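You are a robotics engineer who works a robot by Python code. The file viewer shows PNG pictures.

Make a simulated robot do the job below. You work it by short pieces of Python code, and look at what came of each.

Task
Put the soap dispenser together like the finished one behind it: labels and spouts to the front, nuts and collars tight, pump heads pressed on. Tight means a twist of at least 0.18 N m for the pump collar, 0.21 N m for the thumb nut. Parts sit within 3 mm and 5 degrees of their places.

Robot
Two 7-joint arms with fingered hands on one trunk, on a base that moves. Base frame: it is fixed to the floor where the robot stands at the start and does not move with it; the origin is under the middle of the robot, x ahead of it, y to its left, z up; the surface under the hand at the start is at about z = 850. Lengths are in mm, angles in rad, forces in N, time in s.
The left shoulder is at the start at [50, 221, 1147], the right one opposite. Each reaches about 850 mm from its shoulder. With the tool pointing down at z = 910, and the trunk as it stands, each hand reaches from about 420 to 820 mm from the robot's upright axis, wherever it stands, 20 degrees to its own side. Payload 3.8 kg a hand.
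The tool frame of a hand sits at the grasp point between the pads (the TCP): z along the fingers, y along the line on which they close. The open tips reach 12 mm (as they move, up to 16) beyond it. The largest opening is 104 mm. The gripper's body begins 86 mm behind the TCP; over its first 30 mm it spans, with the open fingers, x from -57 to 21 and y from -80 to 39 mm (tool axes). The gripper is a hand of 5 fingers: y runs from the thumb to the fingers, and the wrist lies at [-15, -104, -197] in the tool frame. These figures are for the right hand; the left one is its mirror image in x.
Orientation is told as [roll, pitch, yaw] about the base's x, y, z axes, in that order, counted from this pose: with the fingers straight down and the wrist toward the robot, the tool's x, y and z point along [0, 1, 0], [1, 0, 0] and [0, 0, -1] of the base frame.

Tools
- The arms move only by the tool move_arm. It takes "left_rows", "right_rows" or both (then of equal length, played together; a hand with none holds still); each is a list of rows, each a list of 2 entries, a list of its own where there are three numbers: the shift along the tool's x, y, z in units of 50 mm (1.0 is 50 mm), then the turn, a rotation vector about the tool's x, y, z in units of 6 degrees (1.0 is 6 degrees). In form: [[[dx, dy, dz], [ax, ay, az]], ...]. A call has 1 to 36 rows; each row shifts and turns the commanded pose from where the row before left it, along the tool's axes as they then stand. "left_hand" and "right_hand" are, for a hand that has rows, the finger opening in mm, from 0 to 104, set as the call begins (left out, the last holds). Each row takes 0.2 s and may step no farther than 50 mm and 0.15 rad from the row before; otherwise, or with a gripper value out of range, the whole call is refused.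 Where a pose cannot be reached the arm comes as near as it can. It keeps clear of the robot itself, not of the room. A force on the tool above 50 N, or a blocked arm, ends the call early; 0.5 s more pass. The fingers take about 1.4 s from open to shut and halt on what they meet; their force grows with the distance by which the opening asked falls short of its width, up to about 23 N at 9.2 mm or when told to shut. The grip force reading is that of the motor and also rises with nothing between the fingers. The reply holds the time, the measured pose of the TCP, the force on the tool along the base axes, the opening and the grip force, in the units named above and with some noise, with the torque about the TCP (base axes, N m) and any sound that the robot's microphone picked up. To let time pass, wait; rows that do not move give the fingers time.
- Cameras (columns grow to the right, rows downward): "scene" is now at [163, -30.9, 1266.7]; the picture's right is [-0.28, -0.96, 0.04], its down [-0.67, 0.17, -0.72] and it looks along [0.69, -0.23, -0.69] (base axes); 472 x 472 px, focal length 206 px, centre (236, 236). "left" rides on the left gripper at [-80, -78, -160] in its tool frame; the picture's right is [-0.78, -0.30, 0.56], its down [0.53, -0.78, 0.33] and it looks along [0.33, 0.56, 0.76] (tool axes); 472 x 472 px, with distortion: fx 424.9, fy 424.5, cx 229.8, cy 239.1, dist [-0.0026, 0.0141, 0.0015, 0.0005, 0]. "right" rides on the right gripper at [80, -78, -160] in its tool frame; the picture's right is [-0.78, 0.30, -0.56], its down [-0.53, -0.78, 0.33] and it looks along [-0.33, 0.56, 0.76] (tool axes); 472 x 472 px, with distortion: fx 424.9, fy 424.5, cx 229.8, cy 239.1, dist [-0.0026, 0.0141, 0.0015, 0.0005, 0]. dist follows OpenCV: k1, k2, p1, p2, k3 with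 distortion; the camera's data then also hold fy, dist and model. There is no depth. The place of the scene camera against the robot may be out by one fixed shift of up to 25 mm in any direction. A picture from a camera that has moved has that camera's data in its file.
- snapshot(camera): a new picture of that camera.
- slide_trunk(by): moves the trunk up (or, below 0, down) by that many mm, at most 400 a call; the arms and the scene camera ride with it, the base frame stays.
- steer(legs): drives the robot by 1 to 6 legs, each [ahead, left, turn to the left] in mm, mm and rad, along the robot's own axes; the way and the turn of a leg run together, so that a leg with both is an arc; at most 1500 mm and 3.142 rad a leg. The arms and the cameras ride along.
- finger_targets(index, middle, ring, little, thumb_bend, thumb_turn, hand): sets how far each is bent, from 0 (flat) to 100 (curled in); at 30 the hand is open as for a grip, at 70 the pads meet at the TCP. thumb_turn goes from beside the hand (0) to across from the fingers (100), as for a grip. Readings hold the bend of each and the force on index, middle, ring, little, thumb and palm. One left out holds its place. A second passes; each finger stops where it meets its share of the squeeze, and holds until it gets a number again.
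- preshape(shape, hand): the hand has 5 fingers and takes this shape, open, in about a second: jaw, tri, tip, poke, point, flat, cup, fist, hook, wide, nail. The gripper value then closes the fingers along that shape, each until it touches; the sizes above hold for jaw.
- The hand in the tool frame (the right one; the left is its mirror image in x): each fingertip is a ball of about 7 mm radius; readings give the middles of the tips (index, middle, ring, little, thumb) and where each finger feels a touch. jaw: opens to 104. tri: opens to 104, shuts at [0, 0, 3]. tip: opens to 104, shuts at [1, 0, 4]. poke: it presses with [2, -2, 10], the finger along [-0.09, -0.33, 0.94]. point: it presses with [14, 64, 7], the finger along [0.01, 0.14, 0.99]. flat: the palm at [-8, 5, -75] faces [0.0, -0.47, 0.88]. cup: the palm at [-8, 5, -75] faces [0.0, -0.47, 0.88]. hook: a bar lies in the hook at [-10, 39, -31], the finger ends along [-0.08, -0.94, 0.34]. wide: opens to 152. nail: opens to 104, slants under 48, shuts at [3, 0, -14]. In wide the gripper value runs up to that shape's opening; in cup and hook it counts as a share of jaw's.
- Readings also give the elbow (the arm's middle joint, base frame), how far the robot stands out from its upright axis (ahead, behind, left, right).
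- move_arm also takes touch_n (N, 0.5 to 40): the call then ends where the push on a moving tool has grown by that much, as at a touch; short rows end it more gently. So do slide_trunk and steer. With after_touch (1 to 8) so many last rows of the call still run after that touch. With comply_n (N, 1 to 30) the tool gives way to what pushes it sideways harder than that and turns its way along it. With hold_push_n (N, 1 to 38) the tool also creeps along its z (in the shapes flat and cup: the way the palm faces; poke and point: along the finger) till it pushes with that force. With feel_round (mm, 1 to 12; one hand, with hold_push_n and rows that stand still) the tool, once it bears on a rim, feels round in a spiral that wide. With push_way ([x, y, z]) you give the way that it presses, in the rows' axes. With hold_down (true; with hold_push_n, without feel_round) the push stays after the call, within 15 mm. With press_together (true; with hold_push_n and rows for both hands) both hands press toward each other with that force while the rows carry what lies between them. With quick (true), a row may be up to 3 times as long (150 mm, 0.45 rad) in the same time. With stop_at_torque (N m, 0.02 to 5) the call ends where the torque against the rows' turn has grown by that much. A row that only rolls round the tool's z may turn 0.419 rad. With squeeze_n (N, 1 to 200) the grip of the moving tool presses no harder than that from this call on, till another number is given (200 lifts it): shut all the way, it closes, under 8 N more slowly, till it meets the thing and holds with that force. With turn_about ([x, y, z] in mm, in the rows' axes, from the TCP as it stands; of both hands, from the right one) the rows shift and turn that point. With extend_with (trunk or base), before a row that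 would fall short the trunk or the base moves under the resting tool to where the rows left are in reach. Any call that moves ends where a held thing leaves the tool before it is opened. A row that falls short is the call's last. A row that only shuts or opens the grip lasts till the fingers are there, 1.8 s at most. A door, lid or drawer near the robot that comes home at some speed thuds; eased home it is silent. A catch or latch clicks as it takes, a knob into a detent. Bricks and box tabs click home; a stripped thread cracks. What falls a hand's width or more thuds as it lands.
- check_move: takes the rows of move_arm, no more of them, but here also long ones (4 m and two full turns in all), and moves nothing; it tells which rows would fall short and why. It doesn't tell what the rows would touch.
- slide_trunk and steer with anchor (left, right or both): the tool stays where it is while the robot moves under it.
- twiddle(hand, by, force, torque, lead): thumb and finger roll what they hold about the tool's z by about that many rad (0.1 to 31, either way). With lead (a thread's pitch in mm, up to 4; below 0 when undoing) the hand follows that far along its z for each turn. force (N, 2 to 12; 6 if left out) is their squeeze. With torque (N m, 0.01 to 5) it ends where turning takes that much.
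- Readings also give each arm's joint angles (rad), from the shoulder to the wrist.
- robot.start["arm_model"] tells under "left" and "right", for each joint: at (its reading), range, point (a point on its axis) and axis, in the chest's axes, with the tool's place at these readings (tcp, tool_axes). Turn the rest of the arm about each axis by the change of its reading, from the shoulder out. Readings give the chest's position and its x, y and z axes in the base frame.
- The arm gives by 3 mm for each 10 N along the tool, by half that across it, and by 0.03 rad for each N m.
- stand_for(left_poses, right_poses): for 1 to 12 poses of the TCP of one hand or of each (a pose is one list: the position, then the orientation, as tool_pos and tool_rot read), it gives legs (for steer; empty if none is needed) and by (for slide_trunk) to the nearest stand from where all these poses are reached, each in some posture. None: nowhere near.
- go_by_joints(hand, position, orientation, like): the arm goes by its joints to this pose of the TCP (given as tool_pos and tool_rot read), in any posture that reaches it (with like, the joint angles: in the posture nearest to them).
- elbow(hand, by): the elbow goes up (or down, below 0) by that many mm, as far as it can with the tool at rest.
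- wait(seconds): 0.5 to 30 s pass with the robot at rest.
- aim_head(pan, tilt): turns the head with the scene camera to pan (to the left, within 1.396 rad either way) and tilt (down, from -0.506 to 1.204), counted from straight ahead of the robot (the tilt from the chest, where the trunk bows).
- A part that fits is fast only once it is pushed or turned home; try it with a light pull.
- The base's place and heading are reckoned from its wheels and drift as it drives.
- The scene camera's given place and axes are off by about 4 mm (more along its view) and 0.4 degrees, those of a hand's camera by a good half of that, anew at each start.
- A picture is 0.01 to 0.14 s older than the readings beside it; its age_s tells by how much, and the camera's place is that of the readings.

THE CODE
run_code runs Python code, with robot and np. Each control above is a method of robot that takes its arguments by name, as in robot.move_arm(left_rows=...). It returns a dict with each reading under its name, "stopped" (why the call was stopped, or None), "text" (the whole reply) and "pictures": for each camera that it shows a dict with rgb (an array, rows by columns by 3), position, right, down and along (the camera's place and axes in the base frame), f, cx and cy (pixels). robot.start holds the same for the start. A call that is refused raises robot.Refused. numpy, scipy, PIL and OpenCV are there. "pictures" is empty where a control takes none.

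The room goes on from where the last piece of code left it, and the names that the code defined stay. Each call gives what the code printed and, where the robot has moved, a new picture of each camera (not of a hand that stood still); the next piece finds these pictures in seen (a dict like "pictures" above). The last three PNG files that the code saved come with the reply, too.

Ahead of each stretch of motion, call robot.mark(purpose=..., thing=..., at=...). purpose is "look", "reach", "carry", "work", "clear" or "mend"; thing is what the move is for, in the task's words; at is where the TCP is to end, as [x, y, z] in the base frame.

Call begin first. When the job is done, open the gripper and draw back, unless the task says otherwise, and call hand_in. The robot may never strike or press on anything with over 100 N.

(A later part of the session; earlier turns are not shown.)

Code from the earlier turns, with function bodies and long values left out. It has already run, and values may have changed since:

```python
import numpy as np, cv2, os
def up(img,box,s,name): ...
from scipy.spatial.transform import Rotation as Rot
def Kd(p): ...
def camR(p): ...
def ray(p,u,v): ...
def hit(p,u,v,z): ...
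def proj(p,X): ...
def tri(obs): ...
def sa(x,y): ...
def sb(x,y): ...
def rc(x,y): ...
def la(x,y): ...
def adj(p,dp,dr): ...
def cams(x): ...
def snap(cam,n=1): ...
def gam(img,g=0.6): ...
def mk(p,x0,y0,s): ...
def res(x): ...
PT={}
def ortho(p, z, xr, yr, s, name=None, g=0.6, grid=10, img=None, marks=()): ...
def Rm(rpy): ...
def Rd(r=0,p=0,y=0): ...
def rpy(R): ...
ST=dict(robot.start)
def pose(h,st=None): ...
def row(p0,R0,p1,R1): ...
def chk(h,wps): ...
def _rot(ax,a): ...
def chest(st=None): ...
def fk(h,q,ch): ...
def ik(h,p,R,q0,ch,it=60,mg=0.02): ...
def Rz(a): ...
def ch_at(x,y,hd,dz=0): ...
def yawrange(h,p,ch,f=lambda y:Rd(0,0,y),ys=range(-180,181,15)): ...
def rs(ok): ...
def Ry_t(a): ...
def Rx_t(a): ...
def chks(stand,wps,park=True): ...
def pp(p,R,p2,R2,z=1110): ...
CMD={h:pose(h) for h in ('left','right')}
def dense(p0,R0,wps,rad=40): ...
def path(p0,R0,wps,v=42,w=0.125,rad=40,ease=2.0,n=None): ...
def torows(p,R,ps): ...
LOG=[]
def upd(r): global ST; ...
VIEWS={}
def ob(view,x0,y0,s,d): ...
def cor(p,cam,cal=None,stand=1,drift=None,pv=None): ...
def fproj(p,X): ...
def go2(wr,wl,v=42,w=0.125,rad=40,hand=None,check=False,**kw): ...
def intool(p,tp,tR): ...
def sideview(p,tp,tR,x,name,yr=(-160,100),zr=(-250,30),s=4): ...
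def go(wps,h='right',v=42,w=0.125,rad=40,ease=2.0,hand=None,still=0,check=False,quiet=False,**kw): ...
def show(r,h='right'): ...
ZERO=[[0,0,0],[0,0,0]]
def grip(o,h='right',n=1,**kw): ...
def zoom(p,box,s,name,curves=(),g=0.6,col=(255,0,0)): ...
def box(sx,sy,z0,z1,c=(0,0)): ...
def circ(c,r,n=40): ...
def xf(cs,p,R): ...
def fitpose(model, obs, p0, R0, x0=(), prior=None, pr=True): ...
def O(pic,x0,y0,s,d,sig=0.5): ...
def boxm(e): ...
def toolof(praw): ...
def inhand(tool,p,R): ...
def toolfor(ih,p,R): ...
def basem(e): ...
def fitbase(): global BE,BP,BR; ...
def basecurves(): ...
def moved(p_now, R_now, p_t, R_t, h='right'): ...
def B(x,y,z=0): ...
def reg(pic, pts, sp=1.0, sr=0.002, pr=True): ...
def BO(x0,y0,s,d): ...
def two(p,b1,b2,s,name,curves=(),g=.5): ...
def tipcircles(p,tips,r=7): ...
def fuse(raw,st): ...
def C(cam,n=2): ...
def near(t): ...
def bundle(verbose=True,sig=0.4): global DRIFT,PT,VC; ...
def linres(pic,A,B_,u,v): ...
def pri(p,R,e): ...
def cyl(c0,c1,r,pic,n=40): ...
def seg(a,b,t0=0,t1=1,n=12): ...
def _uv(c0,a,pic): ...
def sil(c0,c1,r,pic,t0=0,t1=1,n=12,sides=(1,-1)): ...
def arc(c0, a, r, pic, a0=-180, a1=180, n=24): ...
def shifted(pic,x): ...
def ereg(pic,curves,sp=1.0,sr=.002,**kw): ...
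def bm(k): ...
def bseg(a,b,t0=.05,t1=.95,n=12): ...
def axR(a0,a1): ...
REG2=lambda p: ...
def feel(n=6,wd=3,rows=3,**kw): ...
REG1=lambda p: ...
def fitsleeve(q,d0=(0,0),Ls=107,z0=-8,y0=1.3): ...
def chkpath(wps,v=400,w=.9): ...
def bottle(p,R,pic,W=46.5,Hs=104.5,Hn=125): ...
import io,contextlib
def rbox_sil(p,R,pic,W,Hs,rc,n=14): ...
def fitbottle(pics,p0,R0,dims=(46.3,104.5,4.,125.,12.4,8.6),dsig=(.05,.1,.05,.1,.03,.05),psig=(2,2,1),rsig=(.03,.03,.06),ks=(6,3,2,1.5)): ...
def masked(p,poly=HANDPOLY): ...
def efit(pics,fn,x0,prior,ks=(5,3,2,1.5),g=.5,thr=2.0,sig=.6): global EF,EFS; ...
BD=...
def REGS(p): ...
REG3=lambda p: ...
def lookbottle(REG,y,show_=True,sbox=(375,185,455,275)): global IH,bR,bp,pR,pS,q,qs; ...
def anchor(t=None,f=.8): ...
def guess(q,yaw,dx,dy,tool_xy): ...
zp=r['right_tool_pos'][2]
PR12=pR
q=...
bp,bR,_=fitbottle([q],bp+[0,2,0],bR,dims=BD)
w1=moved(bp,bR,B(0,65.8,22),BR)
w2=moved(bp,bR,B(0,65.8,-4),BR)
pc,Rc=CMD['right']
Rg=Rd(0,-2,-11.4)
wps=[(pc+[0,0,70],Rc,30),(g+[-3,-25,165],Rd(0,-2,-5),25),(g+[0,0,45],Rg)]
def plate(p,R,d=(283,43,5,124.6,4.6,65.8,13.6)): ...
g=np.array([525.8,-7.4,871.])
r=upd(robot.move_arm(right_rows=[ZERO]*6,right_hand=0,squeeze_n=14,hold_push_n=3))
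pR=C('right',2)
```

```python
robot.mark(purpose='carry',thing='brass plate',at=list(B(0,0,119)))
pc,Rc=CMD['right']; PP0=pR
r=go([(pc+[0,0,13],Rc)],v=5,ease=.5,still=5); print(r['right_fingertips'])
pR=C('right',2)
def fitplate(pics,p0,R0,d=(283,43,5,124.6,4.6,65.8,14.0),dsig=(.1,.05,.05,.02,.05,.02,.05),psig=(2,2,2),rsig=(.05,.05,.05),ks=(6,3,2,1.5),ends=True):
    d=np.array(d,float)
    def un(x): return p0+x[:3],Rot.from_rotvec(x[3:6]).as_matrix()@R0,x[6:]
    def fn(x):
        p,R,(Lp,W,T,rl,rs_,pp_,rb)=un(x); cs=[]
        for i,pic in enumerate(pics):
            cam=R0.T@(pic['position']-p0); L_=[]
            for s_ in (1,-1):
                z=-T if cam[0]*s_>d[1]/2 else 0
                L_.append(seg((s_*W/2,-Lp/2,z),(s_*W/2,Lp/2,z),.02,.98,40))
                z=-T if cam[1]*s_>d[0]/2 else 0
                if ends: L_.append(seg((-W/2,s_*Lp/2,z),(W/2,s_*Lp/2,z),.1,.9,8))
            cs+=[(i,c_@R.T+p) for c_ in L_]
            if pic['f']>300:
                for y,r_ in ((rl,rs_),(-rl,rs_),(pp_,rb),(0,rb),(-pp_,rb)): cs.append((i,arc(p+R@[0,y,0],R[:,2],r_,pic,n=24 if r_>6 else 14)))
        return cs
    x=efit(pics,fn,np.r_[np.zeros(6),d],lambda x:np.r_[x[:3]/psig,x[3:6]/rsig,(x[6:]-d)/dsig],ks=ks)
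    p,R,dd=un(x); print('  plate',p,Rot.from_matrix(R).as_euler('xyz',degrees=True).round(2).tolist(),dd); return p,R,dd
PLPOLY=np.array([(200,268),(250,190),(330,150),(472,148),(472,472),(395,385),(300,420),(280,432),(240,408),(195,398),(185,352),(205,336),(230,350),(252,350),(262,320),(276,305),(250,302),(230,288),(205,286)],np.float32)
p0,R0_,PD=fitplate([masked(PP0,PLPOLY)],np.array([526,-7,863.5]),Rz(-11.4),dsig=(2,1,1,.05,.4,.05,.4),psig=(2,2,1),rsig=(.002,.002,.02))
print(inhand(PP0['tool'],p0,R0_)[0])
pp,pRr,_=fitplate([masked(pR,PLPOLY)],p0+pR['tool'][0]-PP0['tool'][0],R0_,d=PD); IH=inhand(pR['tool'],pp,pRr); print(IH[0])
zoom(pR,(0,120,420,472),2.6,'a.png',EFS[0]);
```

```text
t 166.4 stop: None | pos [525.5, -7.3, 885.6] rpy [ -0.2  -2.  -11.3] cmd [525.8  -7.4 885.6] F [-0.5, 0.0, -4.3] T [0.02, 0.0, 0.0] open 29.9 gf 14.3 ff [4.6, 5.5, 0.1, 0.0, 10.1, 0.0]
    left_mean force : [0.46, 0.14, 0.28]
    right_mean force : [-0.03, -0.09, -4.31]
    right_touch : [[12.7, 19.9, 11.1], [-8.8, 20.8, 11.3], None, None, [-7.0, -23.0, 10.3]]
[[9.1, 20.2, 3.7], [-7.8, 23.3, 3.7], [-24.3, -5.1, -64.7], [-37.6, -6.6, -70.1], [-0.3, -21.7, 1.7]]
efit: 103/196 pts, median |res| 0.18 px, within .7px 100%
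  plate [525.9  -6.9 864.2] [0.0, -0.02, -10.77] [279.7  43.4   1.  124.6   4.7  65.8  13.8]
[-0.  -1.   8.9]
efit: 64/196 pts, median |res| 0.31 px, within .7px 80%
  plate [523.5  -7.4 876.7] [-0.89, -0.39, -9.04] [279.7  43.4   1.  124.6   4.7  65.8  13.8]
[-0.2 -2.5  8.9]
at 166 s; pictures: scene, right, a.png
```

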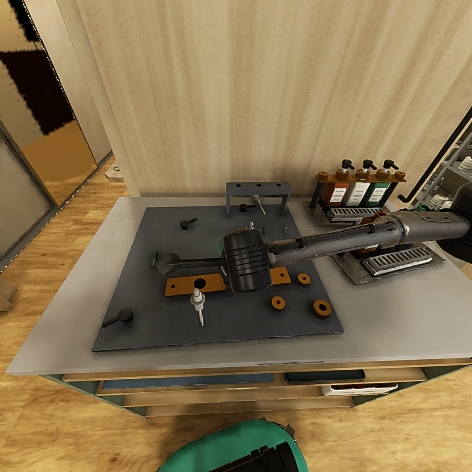

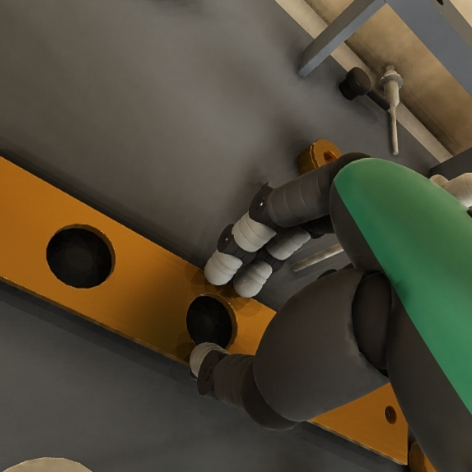

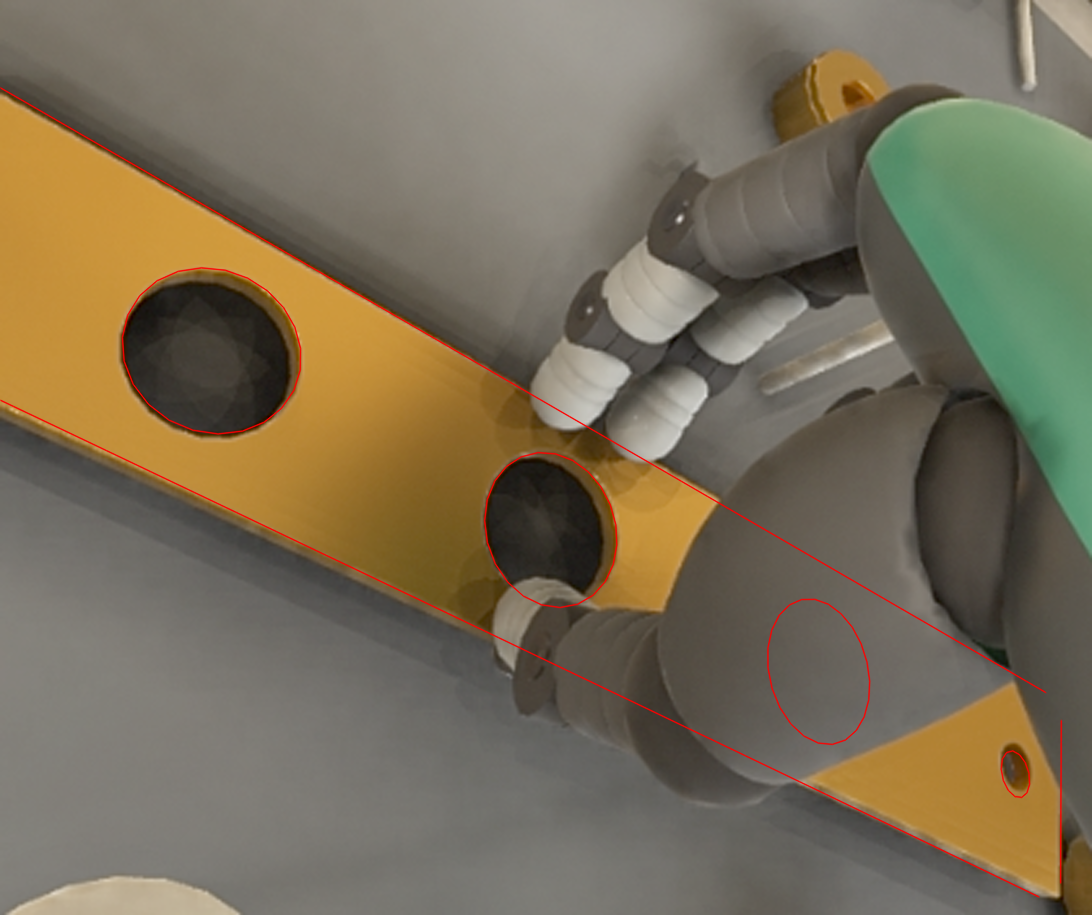

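```python
pA=pR
r=upd(robot.wait(seconds=4)); show(r); print(r['right_fingertips'])
pB=C('right',2)
def shiftof(a,b,box_):
    x0,y0,x1,y1=box_; A=cv2.cvtColor(a['rgb'],cv2.COLOR_RGB2GRAY).astype(np.float32); B_=cv2.cvtColor(b['rgb'],cv2.COLOR_RGB2GRAY).astype(np.float32)
    W=np.eye(2,3,dtype=np.float32); W[:,2]=[x0,y0]
    cc,W=cv2.findTransformECC(A[y0:y1,x0:x1].copy(),B_,W,cv2.MOTION_TRANSLATION); return np.round(W[:,2]-[x0,y0],2).tolist()
for nm_,bx in {'hole1':(40,215,125,295),'hole2':(182,290,240,338),'small':(380,402,403,428),'index':(200,245,240,285),'thumb':(190,345,225,395)}.items(): print(nm_,shiftof(pA,pB,bx))
```

```text
t 170.4 stop: None | pos [525.5, -7.3, 885.5] rpy [ -0.2  -2.  -11.3] cmd [525.8  -7.4 885.6] F [0.6, 0.8, -3.5] T [-0.01, -0.04, 0.0] open 29.9 gf 14.4 ff [4.5, 5.5, 0.0, 0.0, 10.1, 0.0]
    left_mean force : [0.04, -0.02, 0.05]
    right_mean force : [-0.13, -0.06, -4.38]
    right_touch : [[12.7, 19.3, 10.4], [-9.4, 21.0, 10.6], None, None, [-6.6, -22.7, 10.7]]
[[9.1, 20.2, 3.7], [-7.8, 23.3, 3.7], [-24.3, -5.1, -64.7], [-37.6, -6.6, -70.1], [-0.3, -21.7, 1.7]]
hole1 [-0.02, 0.01]
hole2 [-0.03, 0.02]
small [-0.05, 0.01]
index [-0.05, -0.11]
thumb [0.12, 0.07]
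at 170 s; pictures: scene
```

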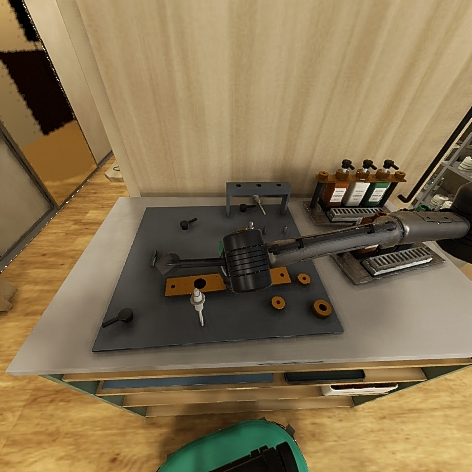

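```python
pc,Rc=CMD['right']
hp,hR=toolfor(IH,B(0,0,125.7+5+12),BR); print(hp,np.degrees(rpy(hR)))
wps=[(np.r_[pc[:2],1022],Rc,40),((hp[0]-3,hp[1]+120,1022),hR,60),(hp,hR)]
if go(wps,v=18,ease=5,check=True): r=go(wps,v=19,ease=4,still=2); print(r['right_fingertips'])
pR=C('right',2); pS=C('scene')
pp=pR['tool'][0]+pR['tool'][1]@IH[0]; pRr=pR['tool'][1]@IH[1]
zoom(pR,(0,90,420,472),2.9,'a.png',plate(pp,pRr,(280,43.4,5,124.6,4.7,65.8,13.8)));
zoom(pS,(325,170,465,280),8,'b.png',plate(pp,pRr,(280,43.4,5,124.6,4.7,65.8,13.8)));
```

```text
[ 539.4 -446.7 1012.8] [ 0.6 -1.6 -2.7]
37 rows: every row is in reach
t 172.4 stop: stopped in row 8 (right hand): the held thing left the tool; the commanded pose is now the measured one | pos [527.8, -6.3, 963.6] rpy [ -0.2  -2.  -11.3] cmd [527.8  -6.3 963.6] F [0.5, -1.3, 0.1] T [0.01, -0.04, 0.0] open 9.7 gf 0.2 ff [0.0, 0.0, 0.0, 0.0, 0.0, 0.1]
[[9.5, 11.7, 3.6], [-9.3, 12.5, 4.6], [-24.8, -6.7, -54.7], [-36.2, -6.9, -61.3], [0.2, -13.1, 3.1]]
at 173 s; pictures: scene, right, a.png, b.png
```

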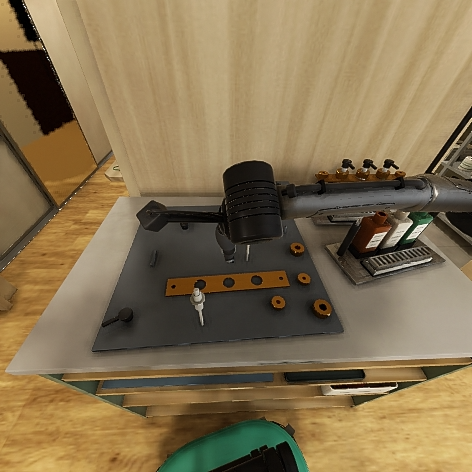

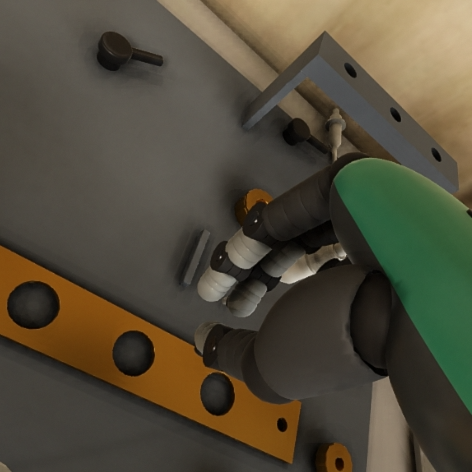

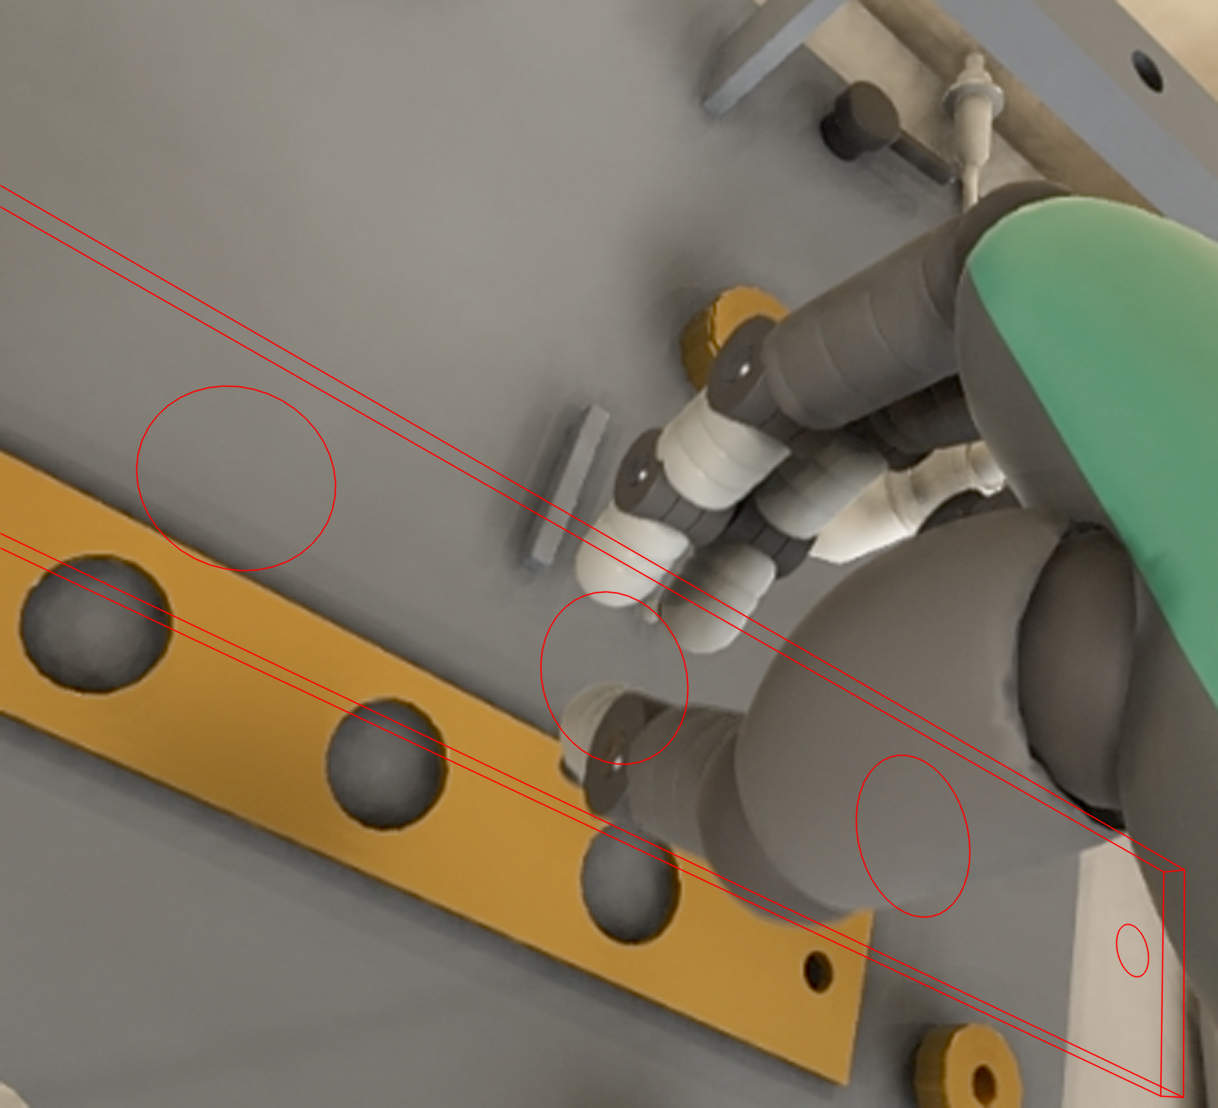

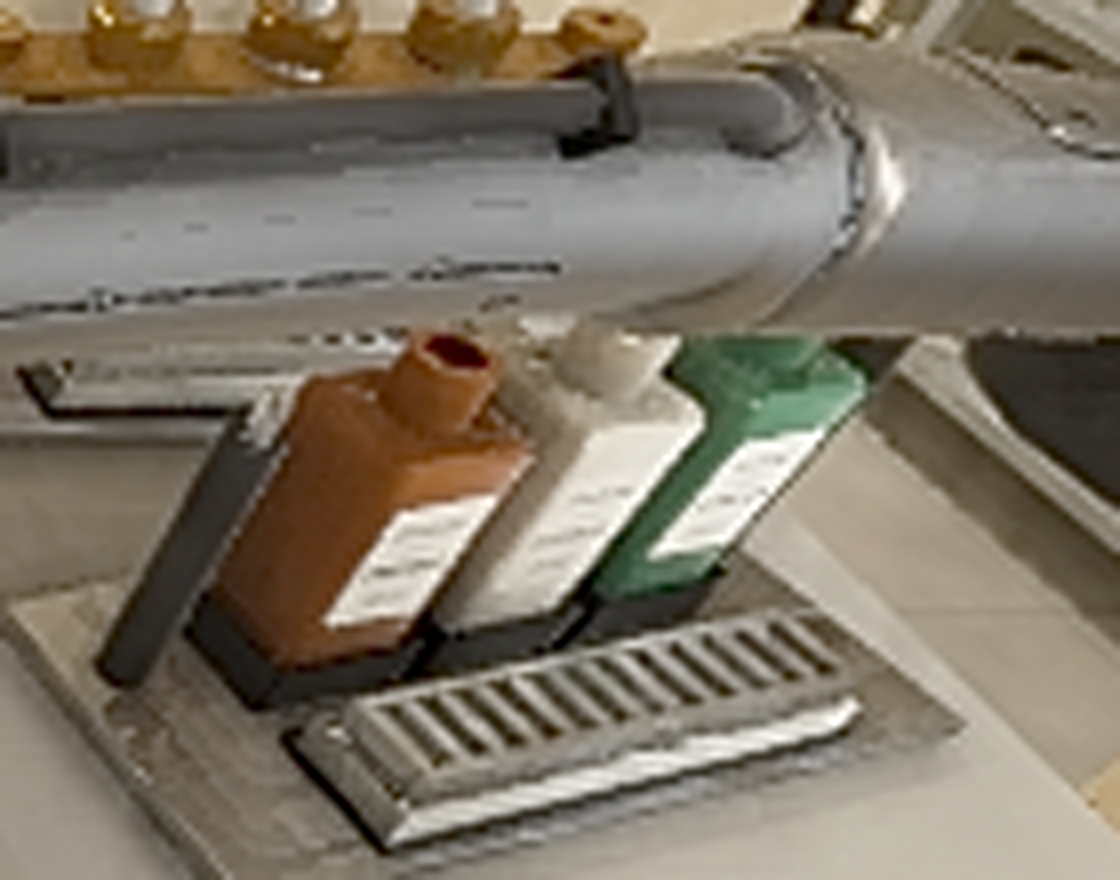

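```python
print([l for l in LOG[-1]['text'].split('\n') if 'sound' in l or 'hear' in l])
PD=np.array([280,43.4,4.5,124.6,4.7,65.8,13.8])
X=[hit(pR,x/2.9-.5,90+y/2.9-.5,864.2) for x,y in ((96,623),(387,763),(631,883),(818,971))]; print(X)
yaw=np.degrees(np.arctan2(-(X[0]-X[3])[0],(X[0]-X[3])[1]))
CLPOLY=np.array([(195,280),(250,190),(330,150),(472,148),(472,472),(385,380),(300,408),(270,412),(240,388),(200,378),(190,345),(205,322),(250,330),(225,318),(197,300)],np.float32)
p0,R0_,_=fitplate([masked(pR,CLPOLY)],X[1],Rz(yaw),d=PD,psig=(2,2,.5),rsig=(.002,.002,.02))
for nm_,(x,y) in {'bar1 near':(538,560),'bar1 far':(599,410)}.items(): print(nm_,hit(pR,x/2.9-.5,90+y/2.9-.5,864.5))
print('bar2',hit(VC['R6'],452/2.8-.5,60+108/2.8-.5,864.5),PT.get('bar2 near'),PT.get('bar1 near'))
zoom(pR,(0,200,360,472),2.6,'a.png',EFS[0]);
```

```text
[]
[array([537.2,  58.4, 864.2]), array([526.2,  -6.5, 864.2]), array([514.6, -71.7, 864.2]), array([ 505.3, -130. ,  864.2])]
efit: 134/196 pts, median |res| 0.33 px, within .7px 81%
  plate [526.5  -7.  864.2] [-0.02, -0.01, -9.6] [280.   43.4   4.5 124.6   4.7  65.8  13.8]
bar1 near [583.5 -32.9 864.5]
bar1 far [631.8 -42.7 864.5]
bar2 [622.7 164.2 864.5] [623.  164.  861.7] [583.8 -32.9 863. ]
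at 173 s; pictures: a.png
```

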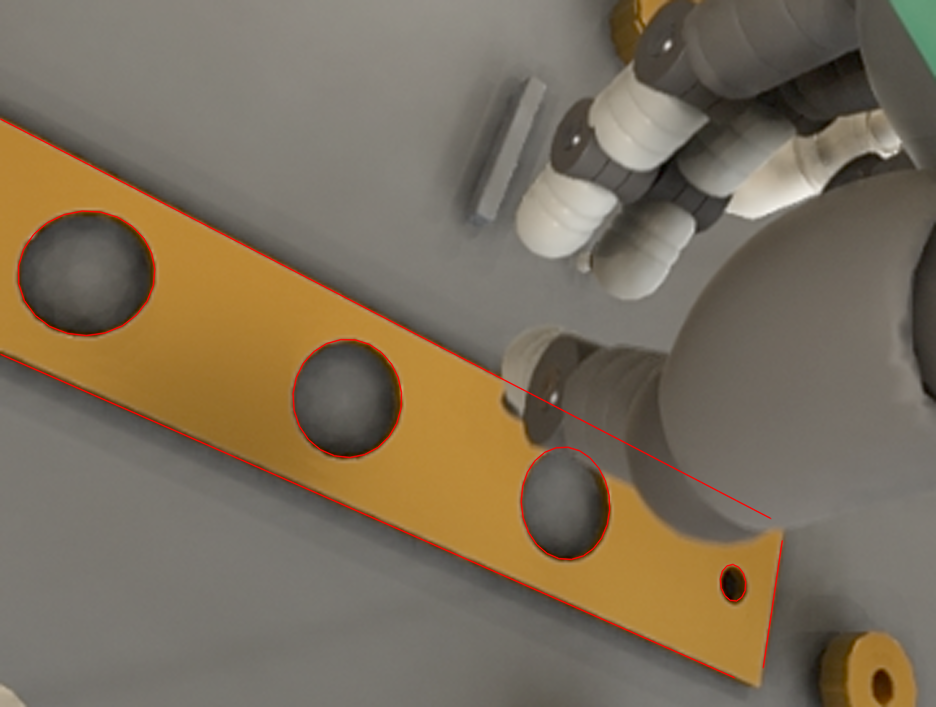

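```python
g=np.array([526.9,-7.2,871.]); Rg=Rd(0,-1,-9.6)
robot.mark(purpose='mend',thing='brass plate',at=list(g))
CMD['right']=(pR['tool'][0],Rd(0,-2,-11.4))
r=go([(g+[0,0,8],Rg)],v=18,ease=2,hand=54,still=1)
anchor(f=.6)
r=go([(g+[0,0,-6],Rg)],v=2,ease=.5,touch_n=3)
r=upd(robot.move_arm(right_rows=[ZERO]*6,right_hand=0,squeeze_n=18,hold_push_n=7)); CMD['right']=(np.r_[CMD['right'][0][:2],r['right_tool_pos'][2]],Rg); show(r); print(r['right_fingertips'])
PP0=C('right',2)
p0,R0_,_=fitplate([masked(PP0,PLPOLY)],p0,R0_,d=PD,psig=(2,2,.5),rsig=(.002,.002,.02)); print(inhand(PP0['tool'],p0,R0_)[0])
```

```text
t 174.4 stop: None | pos [526.6, -6.5, 878.0] rpy [-0.4 -1.4 -9.6] cmd [526.9  -7.2 879. ] F [-0.5, 0.2, 0.4] T [0.01, 0.0, -0.01] open 51.9 gf 0.0 ff [0.0, 0.1, 0.0, 0.1, 0.0, 0.0]
t 176.4 stop: stopped in row 7 (right hand): the force on the tool changed by as much as was asked; the commanded pose now lies on the row's line, as far along as the tool got | pos [526.9, -7.7, 870.0] rpy [-0.4 -1.3 -9.6] cmd [526.8  -7.  870. ] F [0.2, -0.1, 0.5] T [-0.03, 0.01, -0.04] open 52.0 gf 0.1 ff [0.0, 0.1, 0.0, 0.1, 0.9, 0.0]
    right_touch : [None, None, None, None, [3.8, -38.9, 12.2]]
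t 179.3 stop: None | pos [526.2, -7.1, 871.2] rpy [ 0.  -1.4 -9.7] cmd [526.8  -7.  871.2] F [1.2, 1.2, 6.3] T [0.02, -0.08, -0.11] open 30.9 gf 17.9 ff [8.3, 7.5, 0.0, 0.0, 14.3, 0.0]
    left_mean force : [-0.04, 0.0, 0.04]
    right_mean force : [1.07, 0.11, 7.36]
    right_touch : [[10.6, 20.5, 10.9], [-4.6, 20.9, 12.2], None, None, [-3.2, -22.8, 9.2]]
[[8.3, 20.3, 3.9], [-9.7, 22.7, 4.8], [-24.7, -5.6, -64.9], [-36.8, -5.7, -69.0], [0.3, -22.2, 2.1]]
efit: 91/196 pts, median |res| 0.18 px, within .7px 98%
  plate [525.   -6.9 864. ] [0.08, -0.05, -9.73] [280.   43.4   4.5 124.6   4.7  65.8  13.8]
[ 0.3 -1.9  7.9]
at 179 s; pictures: scene, right
```

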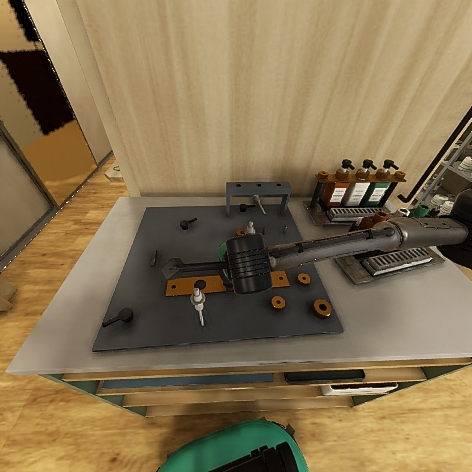

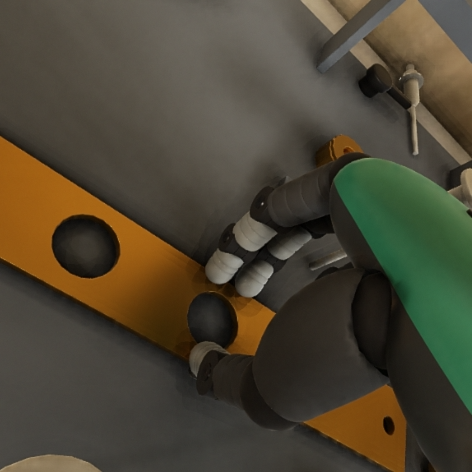

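```python
MU=np.array([np.cos(np.radians(-10.5)),np.sin(np.radians(-10.5))]); MV=np.array([-MU[1],MU[0]])
def UV(u,v,z): return np.r_[u*MU+v*MV,z]
def touv(p): return np.array([p[:2]@MU,p[:2]@MV,p[2]])
print(touv(CMD['right'][0]),touv(p0))
z=CMD['right'][0][2]+1.3; Rg2=Rd(0,-1,-10.5)
robot.mark(purpose='mend',thing='brass plate',at=list(UV(594,200,z+6)))
wps=[(UV(530,118,z),Rg2),(UV(546,160,z),Rg2),(UV(551,199,z),Rg2)]
if go(wps,v=9,ease=3,rad=15,check=True): r=go(wps,v=9,ease=3,rad=15,still=2); print(r['right_fingertips'])
pR=C('right',2); pS=C('scene')
pp,pRr,_=fitplate([masked(pR,PLPOLY),pS],p0+pR['tool'][0]-PP0['tool'][0],Rz(-10.5),d=PD,rsig=(.01,.01,.03)); print(touv(pp),inhand(pR['tool'],pp,pRr)[0])
zoom(pS,(130,215,290,320),6,'a.png',EFS[1]);
```

```text
[519.3  89.1 871.2] [517.4  88.9 864. ]
16 rows: every row is in reach
t 183.1 stop: None | pos [576.9, 93.1, 872.9] rpy [ -0.3  -1.4 -10.5] cmd [578.   95.3 872.5] F [-0.3, -2.5, 4.1] T [-0.02, 0.04, 0.0] open 29.0 gf 17.9 ff [7.3, 7.5, 0.0, 0.0, 17.1, 0.0]
    left_mean force : [0.0, -0.15, 0.08]
    right_mean force : [-0.45, -2.02, 3.25]
    right_touch : [[11.9, 20.3, 11.5], [-12.2, 21.4, 10.8], None, None, [-5.4, -22.5, 10.4]]
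[[8.1, 19.2, 4.1], [-9.3, 22.8, 4.0], [-25.3, -4.1, -64.6], [-37.2, -5.6, -70.1], [-2.1, -22.0, 1.1]]
efit: 166/292 pts, median |res| 0.38 px, within .7px 77%
  plate [575.7  91.7 863.7] [-0.4, 1.24, -8.52] [280.   43.4   4.5 124.6   4.7  65.8  13.8]
[549.4 195.1 863.7] [-1.4 -1.4  9.8]
at 183 s; pictures: scene, right, a.png
```

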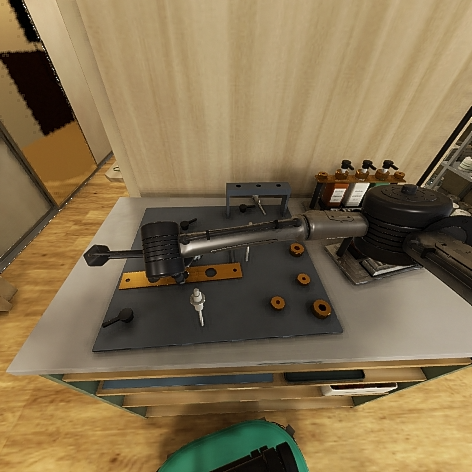

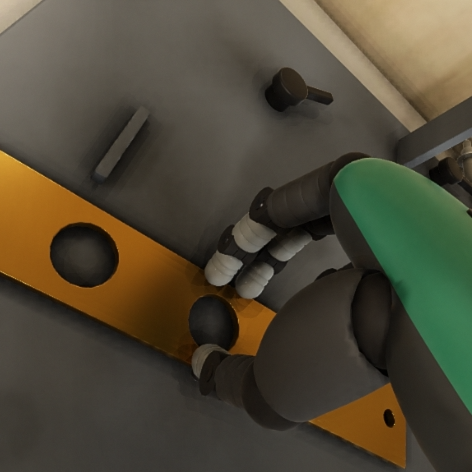

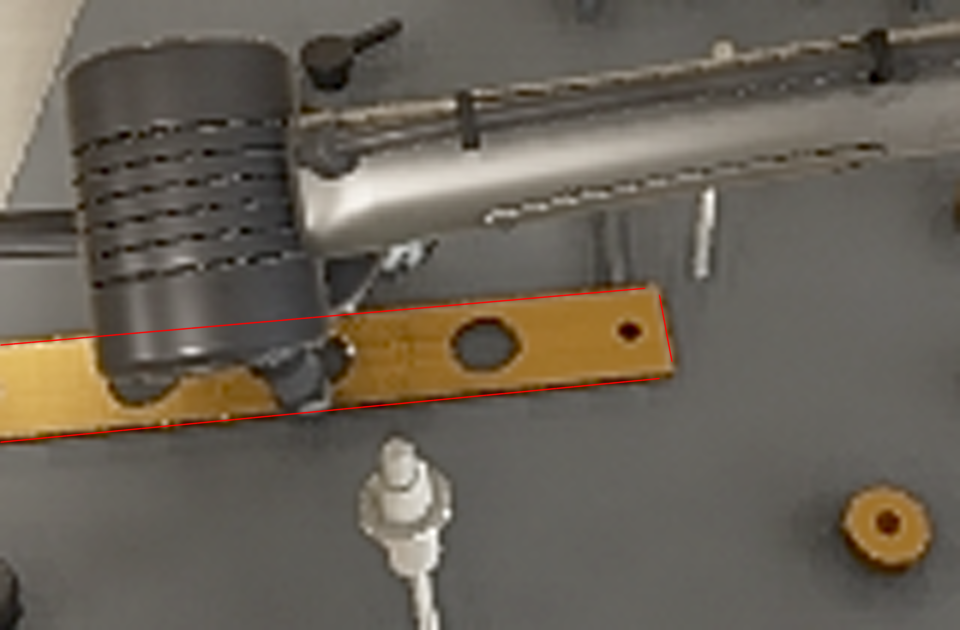

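```python
pc,Rc=CMD['right']; Rc2=Rz(-2)@Rc
d=UV(46,3,0)
r=go([(pc+[0,0,11],Rc,3),(pc+d+[0,0,11],Rc2,3),(pc+d+[0,0,6.5],Rc2)],v=5,ease=2,still=2); print(r['right_fingertips'])
pR=C('right',2); pS=C('scene')
pp,pRr,_=fitplate([masked(pR,PLPOLY),pS],pp+d+[0,0,6],Rz(-10.5),d=PD,rsig=(.02,.02,.03)); print(touv(pp),inhand(pR['tool'],pp,pRr)[0])
zoom(pS,(130,205,290,310),6,'a.png',EFS[1]);
```

```text
t 185.2 stop: stopped in row 9 (right hand): the held thing left the tool; the commanded pose is now the measured one | pos [599.6, 92.4, 884.0] rpy [  0.2  -1.3 -11.4] cmd [599.6  92.4 884. ] F [0.3, 0.2, -0.1] T [0.0, 0.02, -0.02] open 6.4 gf 0.0 ff [0.0, 0.1, 0.0, 0.0, 0.0, 0.1]
[[8.6, 11.7, 4.3], [-7.7, 10.3, 4.0], [-24.5, -8.2, -54.8], [-35.7, -9.1, -62.0], [0.0, -11.5, 3.3]]
efit: 87/292 pts, median |res| 0.52 px, within .7px 67%
  plate [621.3  86.3 868.7] [-0.63, 1.38, -9.94] [280.   43.4   4.5 124.6   4.7  65.8  13.8]
[595.2 198.1 868.7] [-1.7 22.5 16.2]
at 185 s; pictures: scene, right, a.png
```

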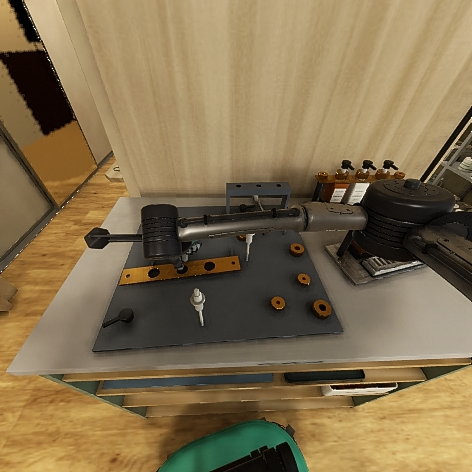

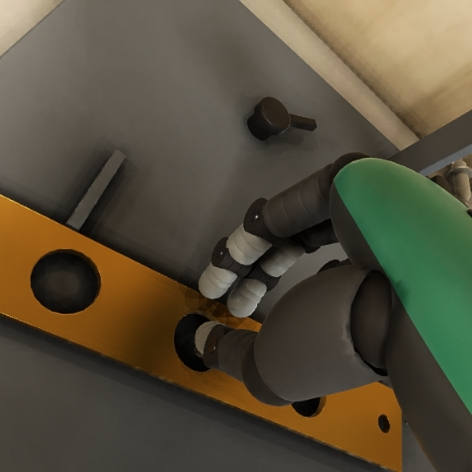

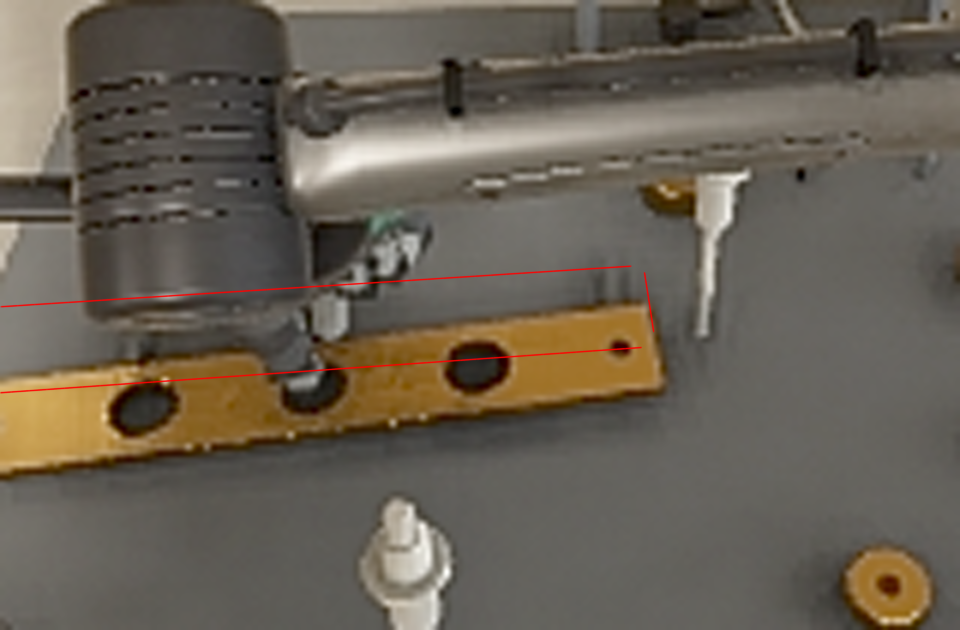

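```python
X=[hit(pR,x,y,867) for x,y in ((66,281),(384,424))]; print([touv(x) for x in X])
c0=X[1]+(X[0]-X[1])*124.6/190.4
pp,pRr,_=fitplate([masked(pR,CLPOLY),pS],c0,Rz(-10.5)@Ry_t(-7),d=PD,rsig=(.03,.1,.03),psig=(3,3,3),ks=(8,5,3,2,1.5)); print(touv(pp),touv(pR['tool'][0]))
for sx in (-1,1):
    for sy in (-1,1): print(sx,sy,touv(pp+pRr@[sx*21.7,sy*140,0]))
zoom(pR,(0,140,420,472),2.5,'a.png',EFS[0]);
```

```text
[array([557.9, 265.1, 867. ]), array([572.3,  68.4, 867. ])]
efit: 166/292 pts, median |res| 0.35 px, within .7px 85%
  plate [589.5  93.6 868.8] [-1.51, 1.46, -7.15] [280.   43.4   4.5 124.6   4.7  65.8  13.8]
[562.6 199.5 868.8] [572.4 200.  884.4]
-1 -1 [549.2  58.5 873.1]
-1 1 [532.7 337.9 865.7]
1 -1 [592.5  61.  871.9]
1 1 [576.  340.4 864.6]
at 185 s; pictures: a.png
```

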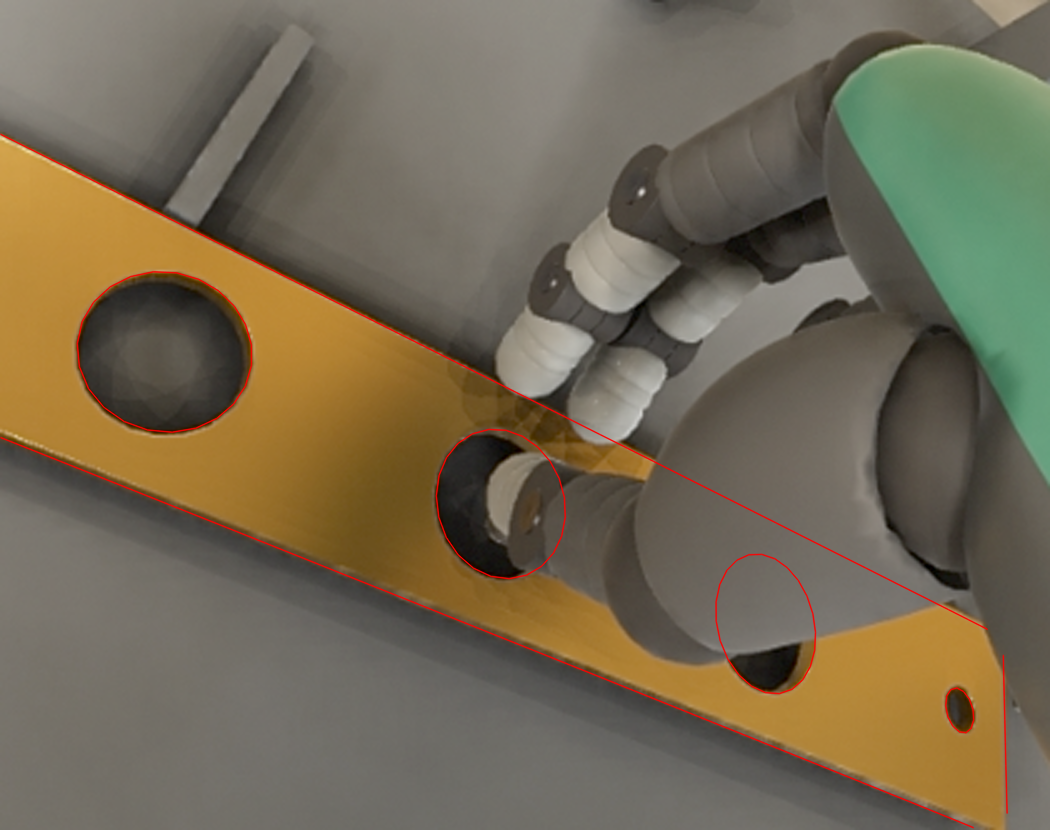

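```python
g=np.array([589.8,93.5,871.]); Rg=Rd(0,0,-7.2)
robot.mark(purpose='mend',thing='brass plate',at=list(g))
CMD['right']=(pR['tool'][0],Rm(ST['right_tool_rot']))
r=go([(g+[0,0,14],Rg)],v=4,ease=1,hand=56,still=3)
anchor(f=.6)
r=go([(g+[0,0,-6],Rg)],v=2.5,ease=.5,touch_n=3)
r=upd(robot.move_arm(right_rows=[ZERO]*5,right_hand=0,squeeze_n=16,hold_push_n=3)); CMD['right']=(np.r_[CMD['right'][0][:2],r['right_tool_pos'][2]],Rg); show(r); print(r['right_fingertips'])
PP0=C('right',2); pS=C('scene')
pp,pRr,_=fitplate([masked(PP0,PLPOLY),pS],pp,pRr,d=PD,rsig=(.03,.1,.03),psig=(3,3,3),ks=(8,5,3,2,1.5)); print(touv(pp),inhand(PP0['tool'],pp,pRr)[0])
zoom(PP0,(130,200,330,420),4,'a.png',EFS[0]);
```

```text
t 186.8 stop: None | pos [588.9, 92.7, 884.6] rpy [-0.2 -0.1 -7.2] cmd [589.8  93.5 885. ] F [-0.1, -0.4, -0.1] T [-0.01, -0.01, 0.01] open 56.0 gf 0.0 ff [0.1, 0.1, 0.1, 0.1, 0.1, 0.0]
    left_mean force : [-0.06, -0.02, 0.21]
    right_mean force : [0.33, -0.22, -0.01]
t 189.2 stop: stopped in row 9 (right hand): the force on the tool changed by as much as was asked; the commanded pose now lies on the row's line, as far along as the tool got | pos [589.7, 93.2, 869.5] rpy [-0.2 -0.1 -7.2] cmd [589.7  93.4 869.5] F [0.4, 0.1, 1.1] T [0.02, 0.04, 0.03] open 56.5 gf 0.0 ff [0.1, 0.2, 0.0, 0.1, 0.8, 0.0]
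    right_touch : [None, None, None, None, [3.6, -40.2, 12.0]]
t 191.1 stop: None | pos [589.4, 93.4, 869.3] rpy [-0.2 -0.2 -7.3] cmd [589.7  93.4 869.3] F [1.1, 0.3, 2.9] T [-0.04, -0.03, -0.02] open 37.8 gf 15.9 ff [9.3, 8.4, 0.1, 0.0, 16.8, 0.0]
    left_mean force : [0.12, -0.12, 0.23]
    right_mean force : [0.76, -0.21, 2.94]
    right_touch : [[9.4, 21.2, 4.6], [-8.6, 21.3, 3.9], None, None, [0.1, -23.8, 4.0]]
[[9.5, 26.1, 4.3], [-8.4, 25.9, 3.9], [-24.6, -6.5, -62.9], [-35.8, -7.5, -68.3], [-0.4, -28.4, 2.8]]
efit: 160/292 pts, median |res| 0.20 px, within .7px 81%
  plate [587.3  93.  868.9] [-1.53, 0.3, -6.99] [280.   43.4   4.5 124.6   4.7  65.8  13.8]
[560.5 198.4 868.9] [-0.7 -2.   0.5]
at 191 s; pictures: scene, right, a.png
```

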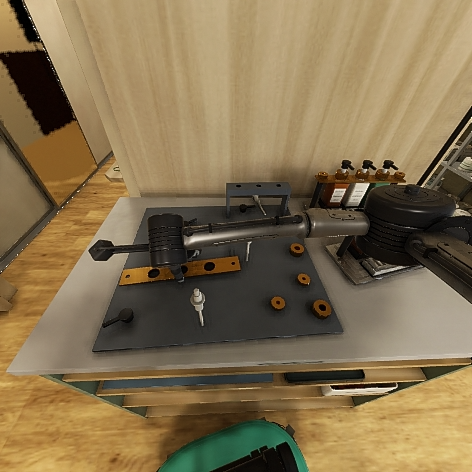

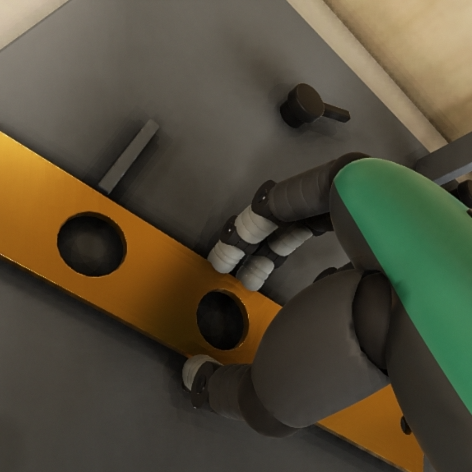

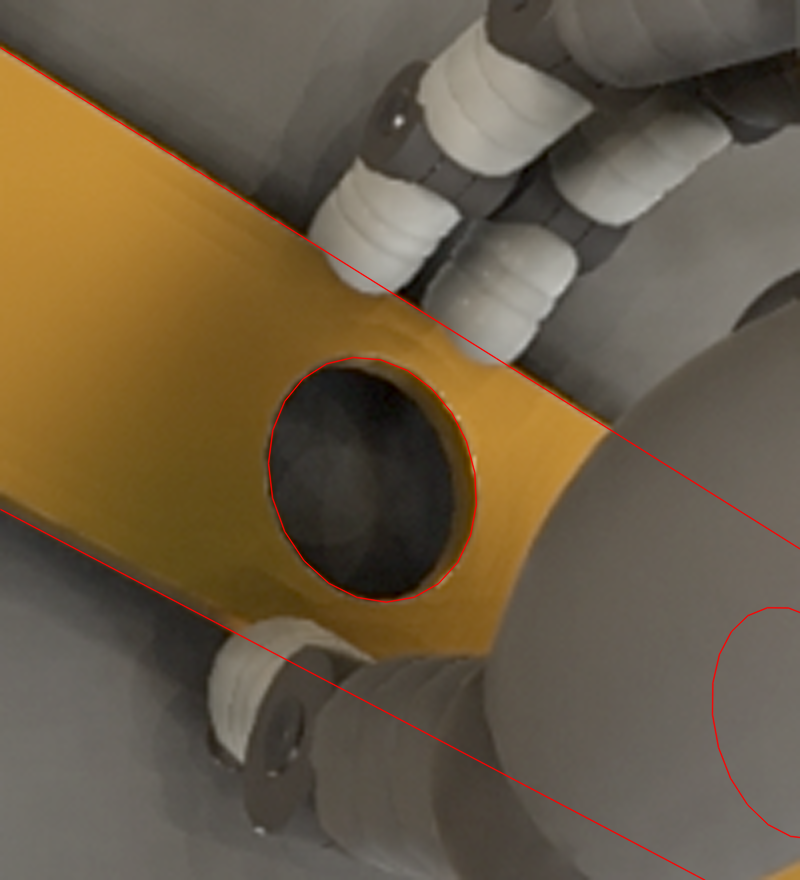

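```python
robot.mark(purpose='carry',thing='brass plate',at=list(B(0,0,111)))
pc,Rc=CMD['right']
r=go([(pc+[0,1,12],Rc,6),(pc+[0,12,32],Rc)],v=8,ease=2,still=2,squeeze_n=20); print(r['right_fingertips'])
pR=C('right',2); pS=C('scene')
IH0=inhand(PP0['tool'],pp,pRr)
PADPOLY=np.array([(205,255),(250,182),(330,150),(472,148),(472,472),(400,410),(325,425),(300,440),(275,440),(240,415),(190,412),(178,372),(195,350),(225,358),(250,358),(262,320),(276,295),(250,295),(228,278),(208,272)],np.float32)
pp,pRr,_=fitplate([masked(pR,PADPOLY),pS],pR['tool'][0]+pR['tool'][1]@IH0[0],pR['tool'][1]@IH0[1],d=PD,rsig=(.03,.05,.03),psig=(2,2,2),ks=(8,5,3,2,1.5)); IH=inhand(pR['tool'],pp,pRr); print(IH0[0],IH[0])
```

```text
t 192.4 stop: stopped in row 5 (right hand): the held thing left the tool; the commanded pose is now the measured one | pos [589.2, 93.6, 879.3] rpy [-0.2  0.1 -7.2] cmd [589.2  93.6 879.3] F [-0.3, 0.5, 0.0] T [0.01, 0.03, -0.01] open 11.0 gf 20.0 ff [0.1, 0.1, 0.0, 0.0, 0.0, 0.0]
[[8.1, 8.0, 2.7], [-8.8, 5.5, 0.1], [-25.1, -4.5, -66.2], [-37.8, -5.1, -71.5], [1.7, 1.3, -2.6]]
efit: 82/292 pts, median |res| 0.37 px, within .7px 77%
  plate [587.3  93.5 880.1] [-0.55, 2.42, -7.19] [280.   43.4   4.5 124.6   4.7  65.8  13.8]
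[-0.7 -2.   0.5] [-0.7 -1.2 -0.1]
at 193 s; pictures: scene, right
```

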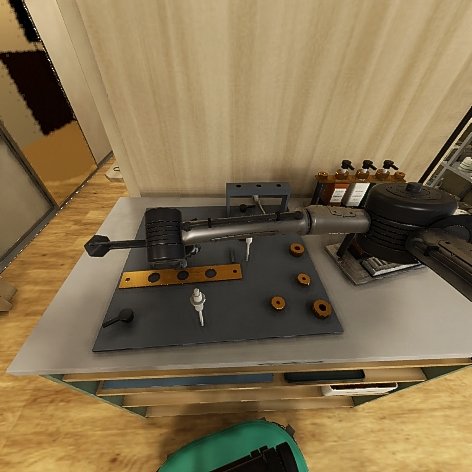

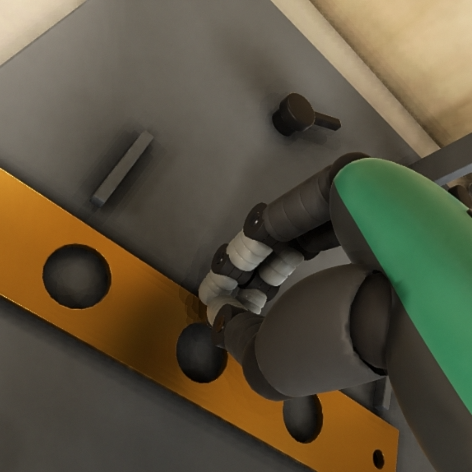

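```python
X=[hit(pR,x,y,864.2) for x,y in ((76.5,276),(378.5,458))]; print([touv(x) for x in X])
c0=X[1]+(X[0]-X[1])*124.6/190.4; yaw=np.degrees(np.arctan2(-(X[0]-X[1])[0],(X[0]-X[1])[1]))
pp,pRr,_=fitplate([masked(pR,CLPOLY),pS],c0,Rz(yaw),d=PD,rsig=(.003,.003,.03),psig=(3,3,1),ks=(5,3,2,1.5)); print(touv(pp),touv(pR['tool'][0]))
for sx in (-1,1):
    for sy in (-1,1): print(sx,sy,touv(pp+pRr@[sx*21.7,sy*140,0]))
print('bar2 ends',touv(hit(pR,99,201,866)),touv(hit(pR,146,133.5,866)))
zoom(pR,(0,110,420,472),2.3,'a.png',EFS[0]);
```

```text
[array([545.5, 261.3, 864.2]), array([550.8,  70.3, 864.2])]
efit: 179/292 pts, median |res| 0.23 px, within .7px 84%
  plate [573.9  92.3 864.5] [0.09, -0.06, -9.22] [280.   43.4   4.5 124.6   4.7  65.8  13.8]
[547.5 195.4 864.5] [561.5 199.7 880. ]
-1 -1 [528.9  54.9 864.3]
-1 1 [522.7 334.9 864.7]
1 -1 [572.3  55.9 864.3]
1 1 [566.1 335.8 864.7]
bar2 ends [579.9 271.8 866. ] [628.9 273.  866. ]
at 193 s; pictures: a.png
```

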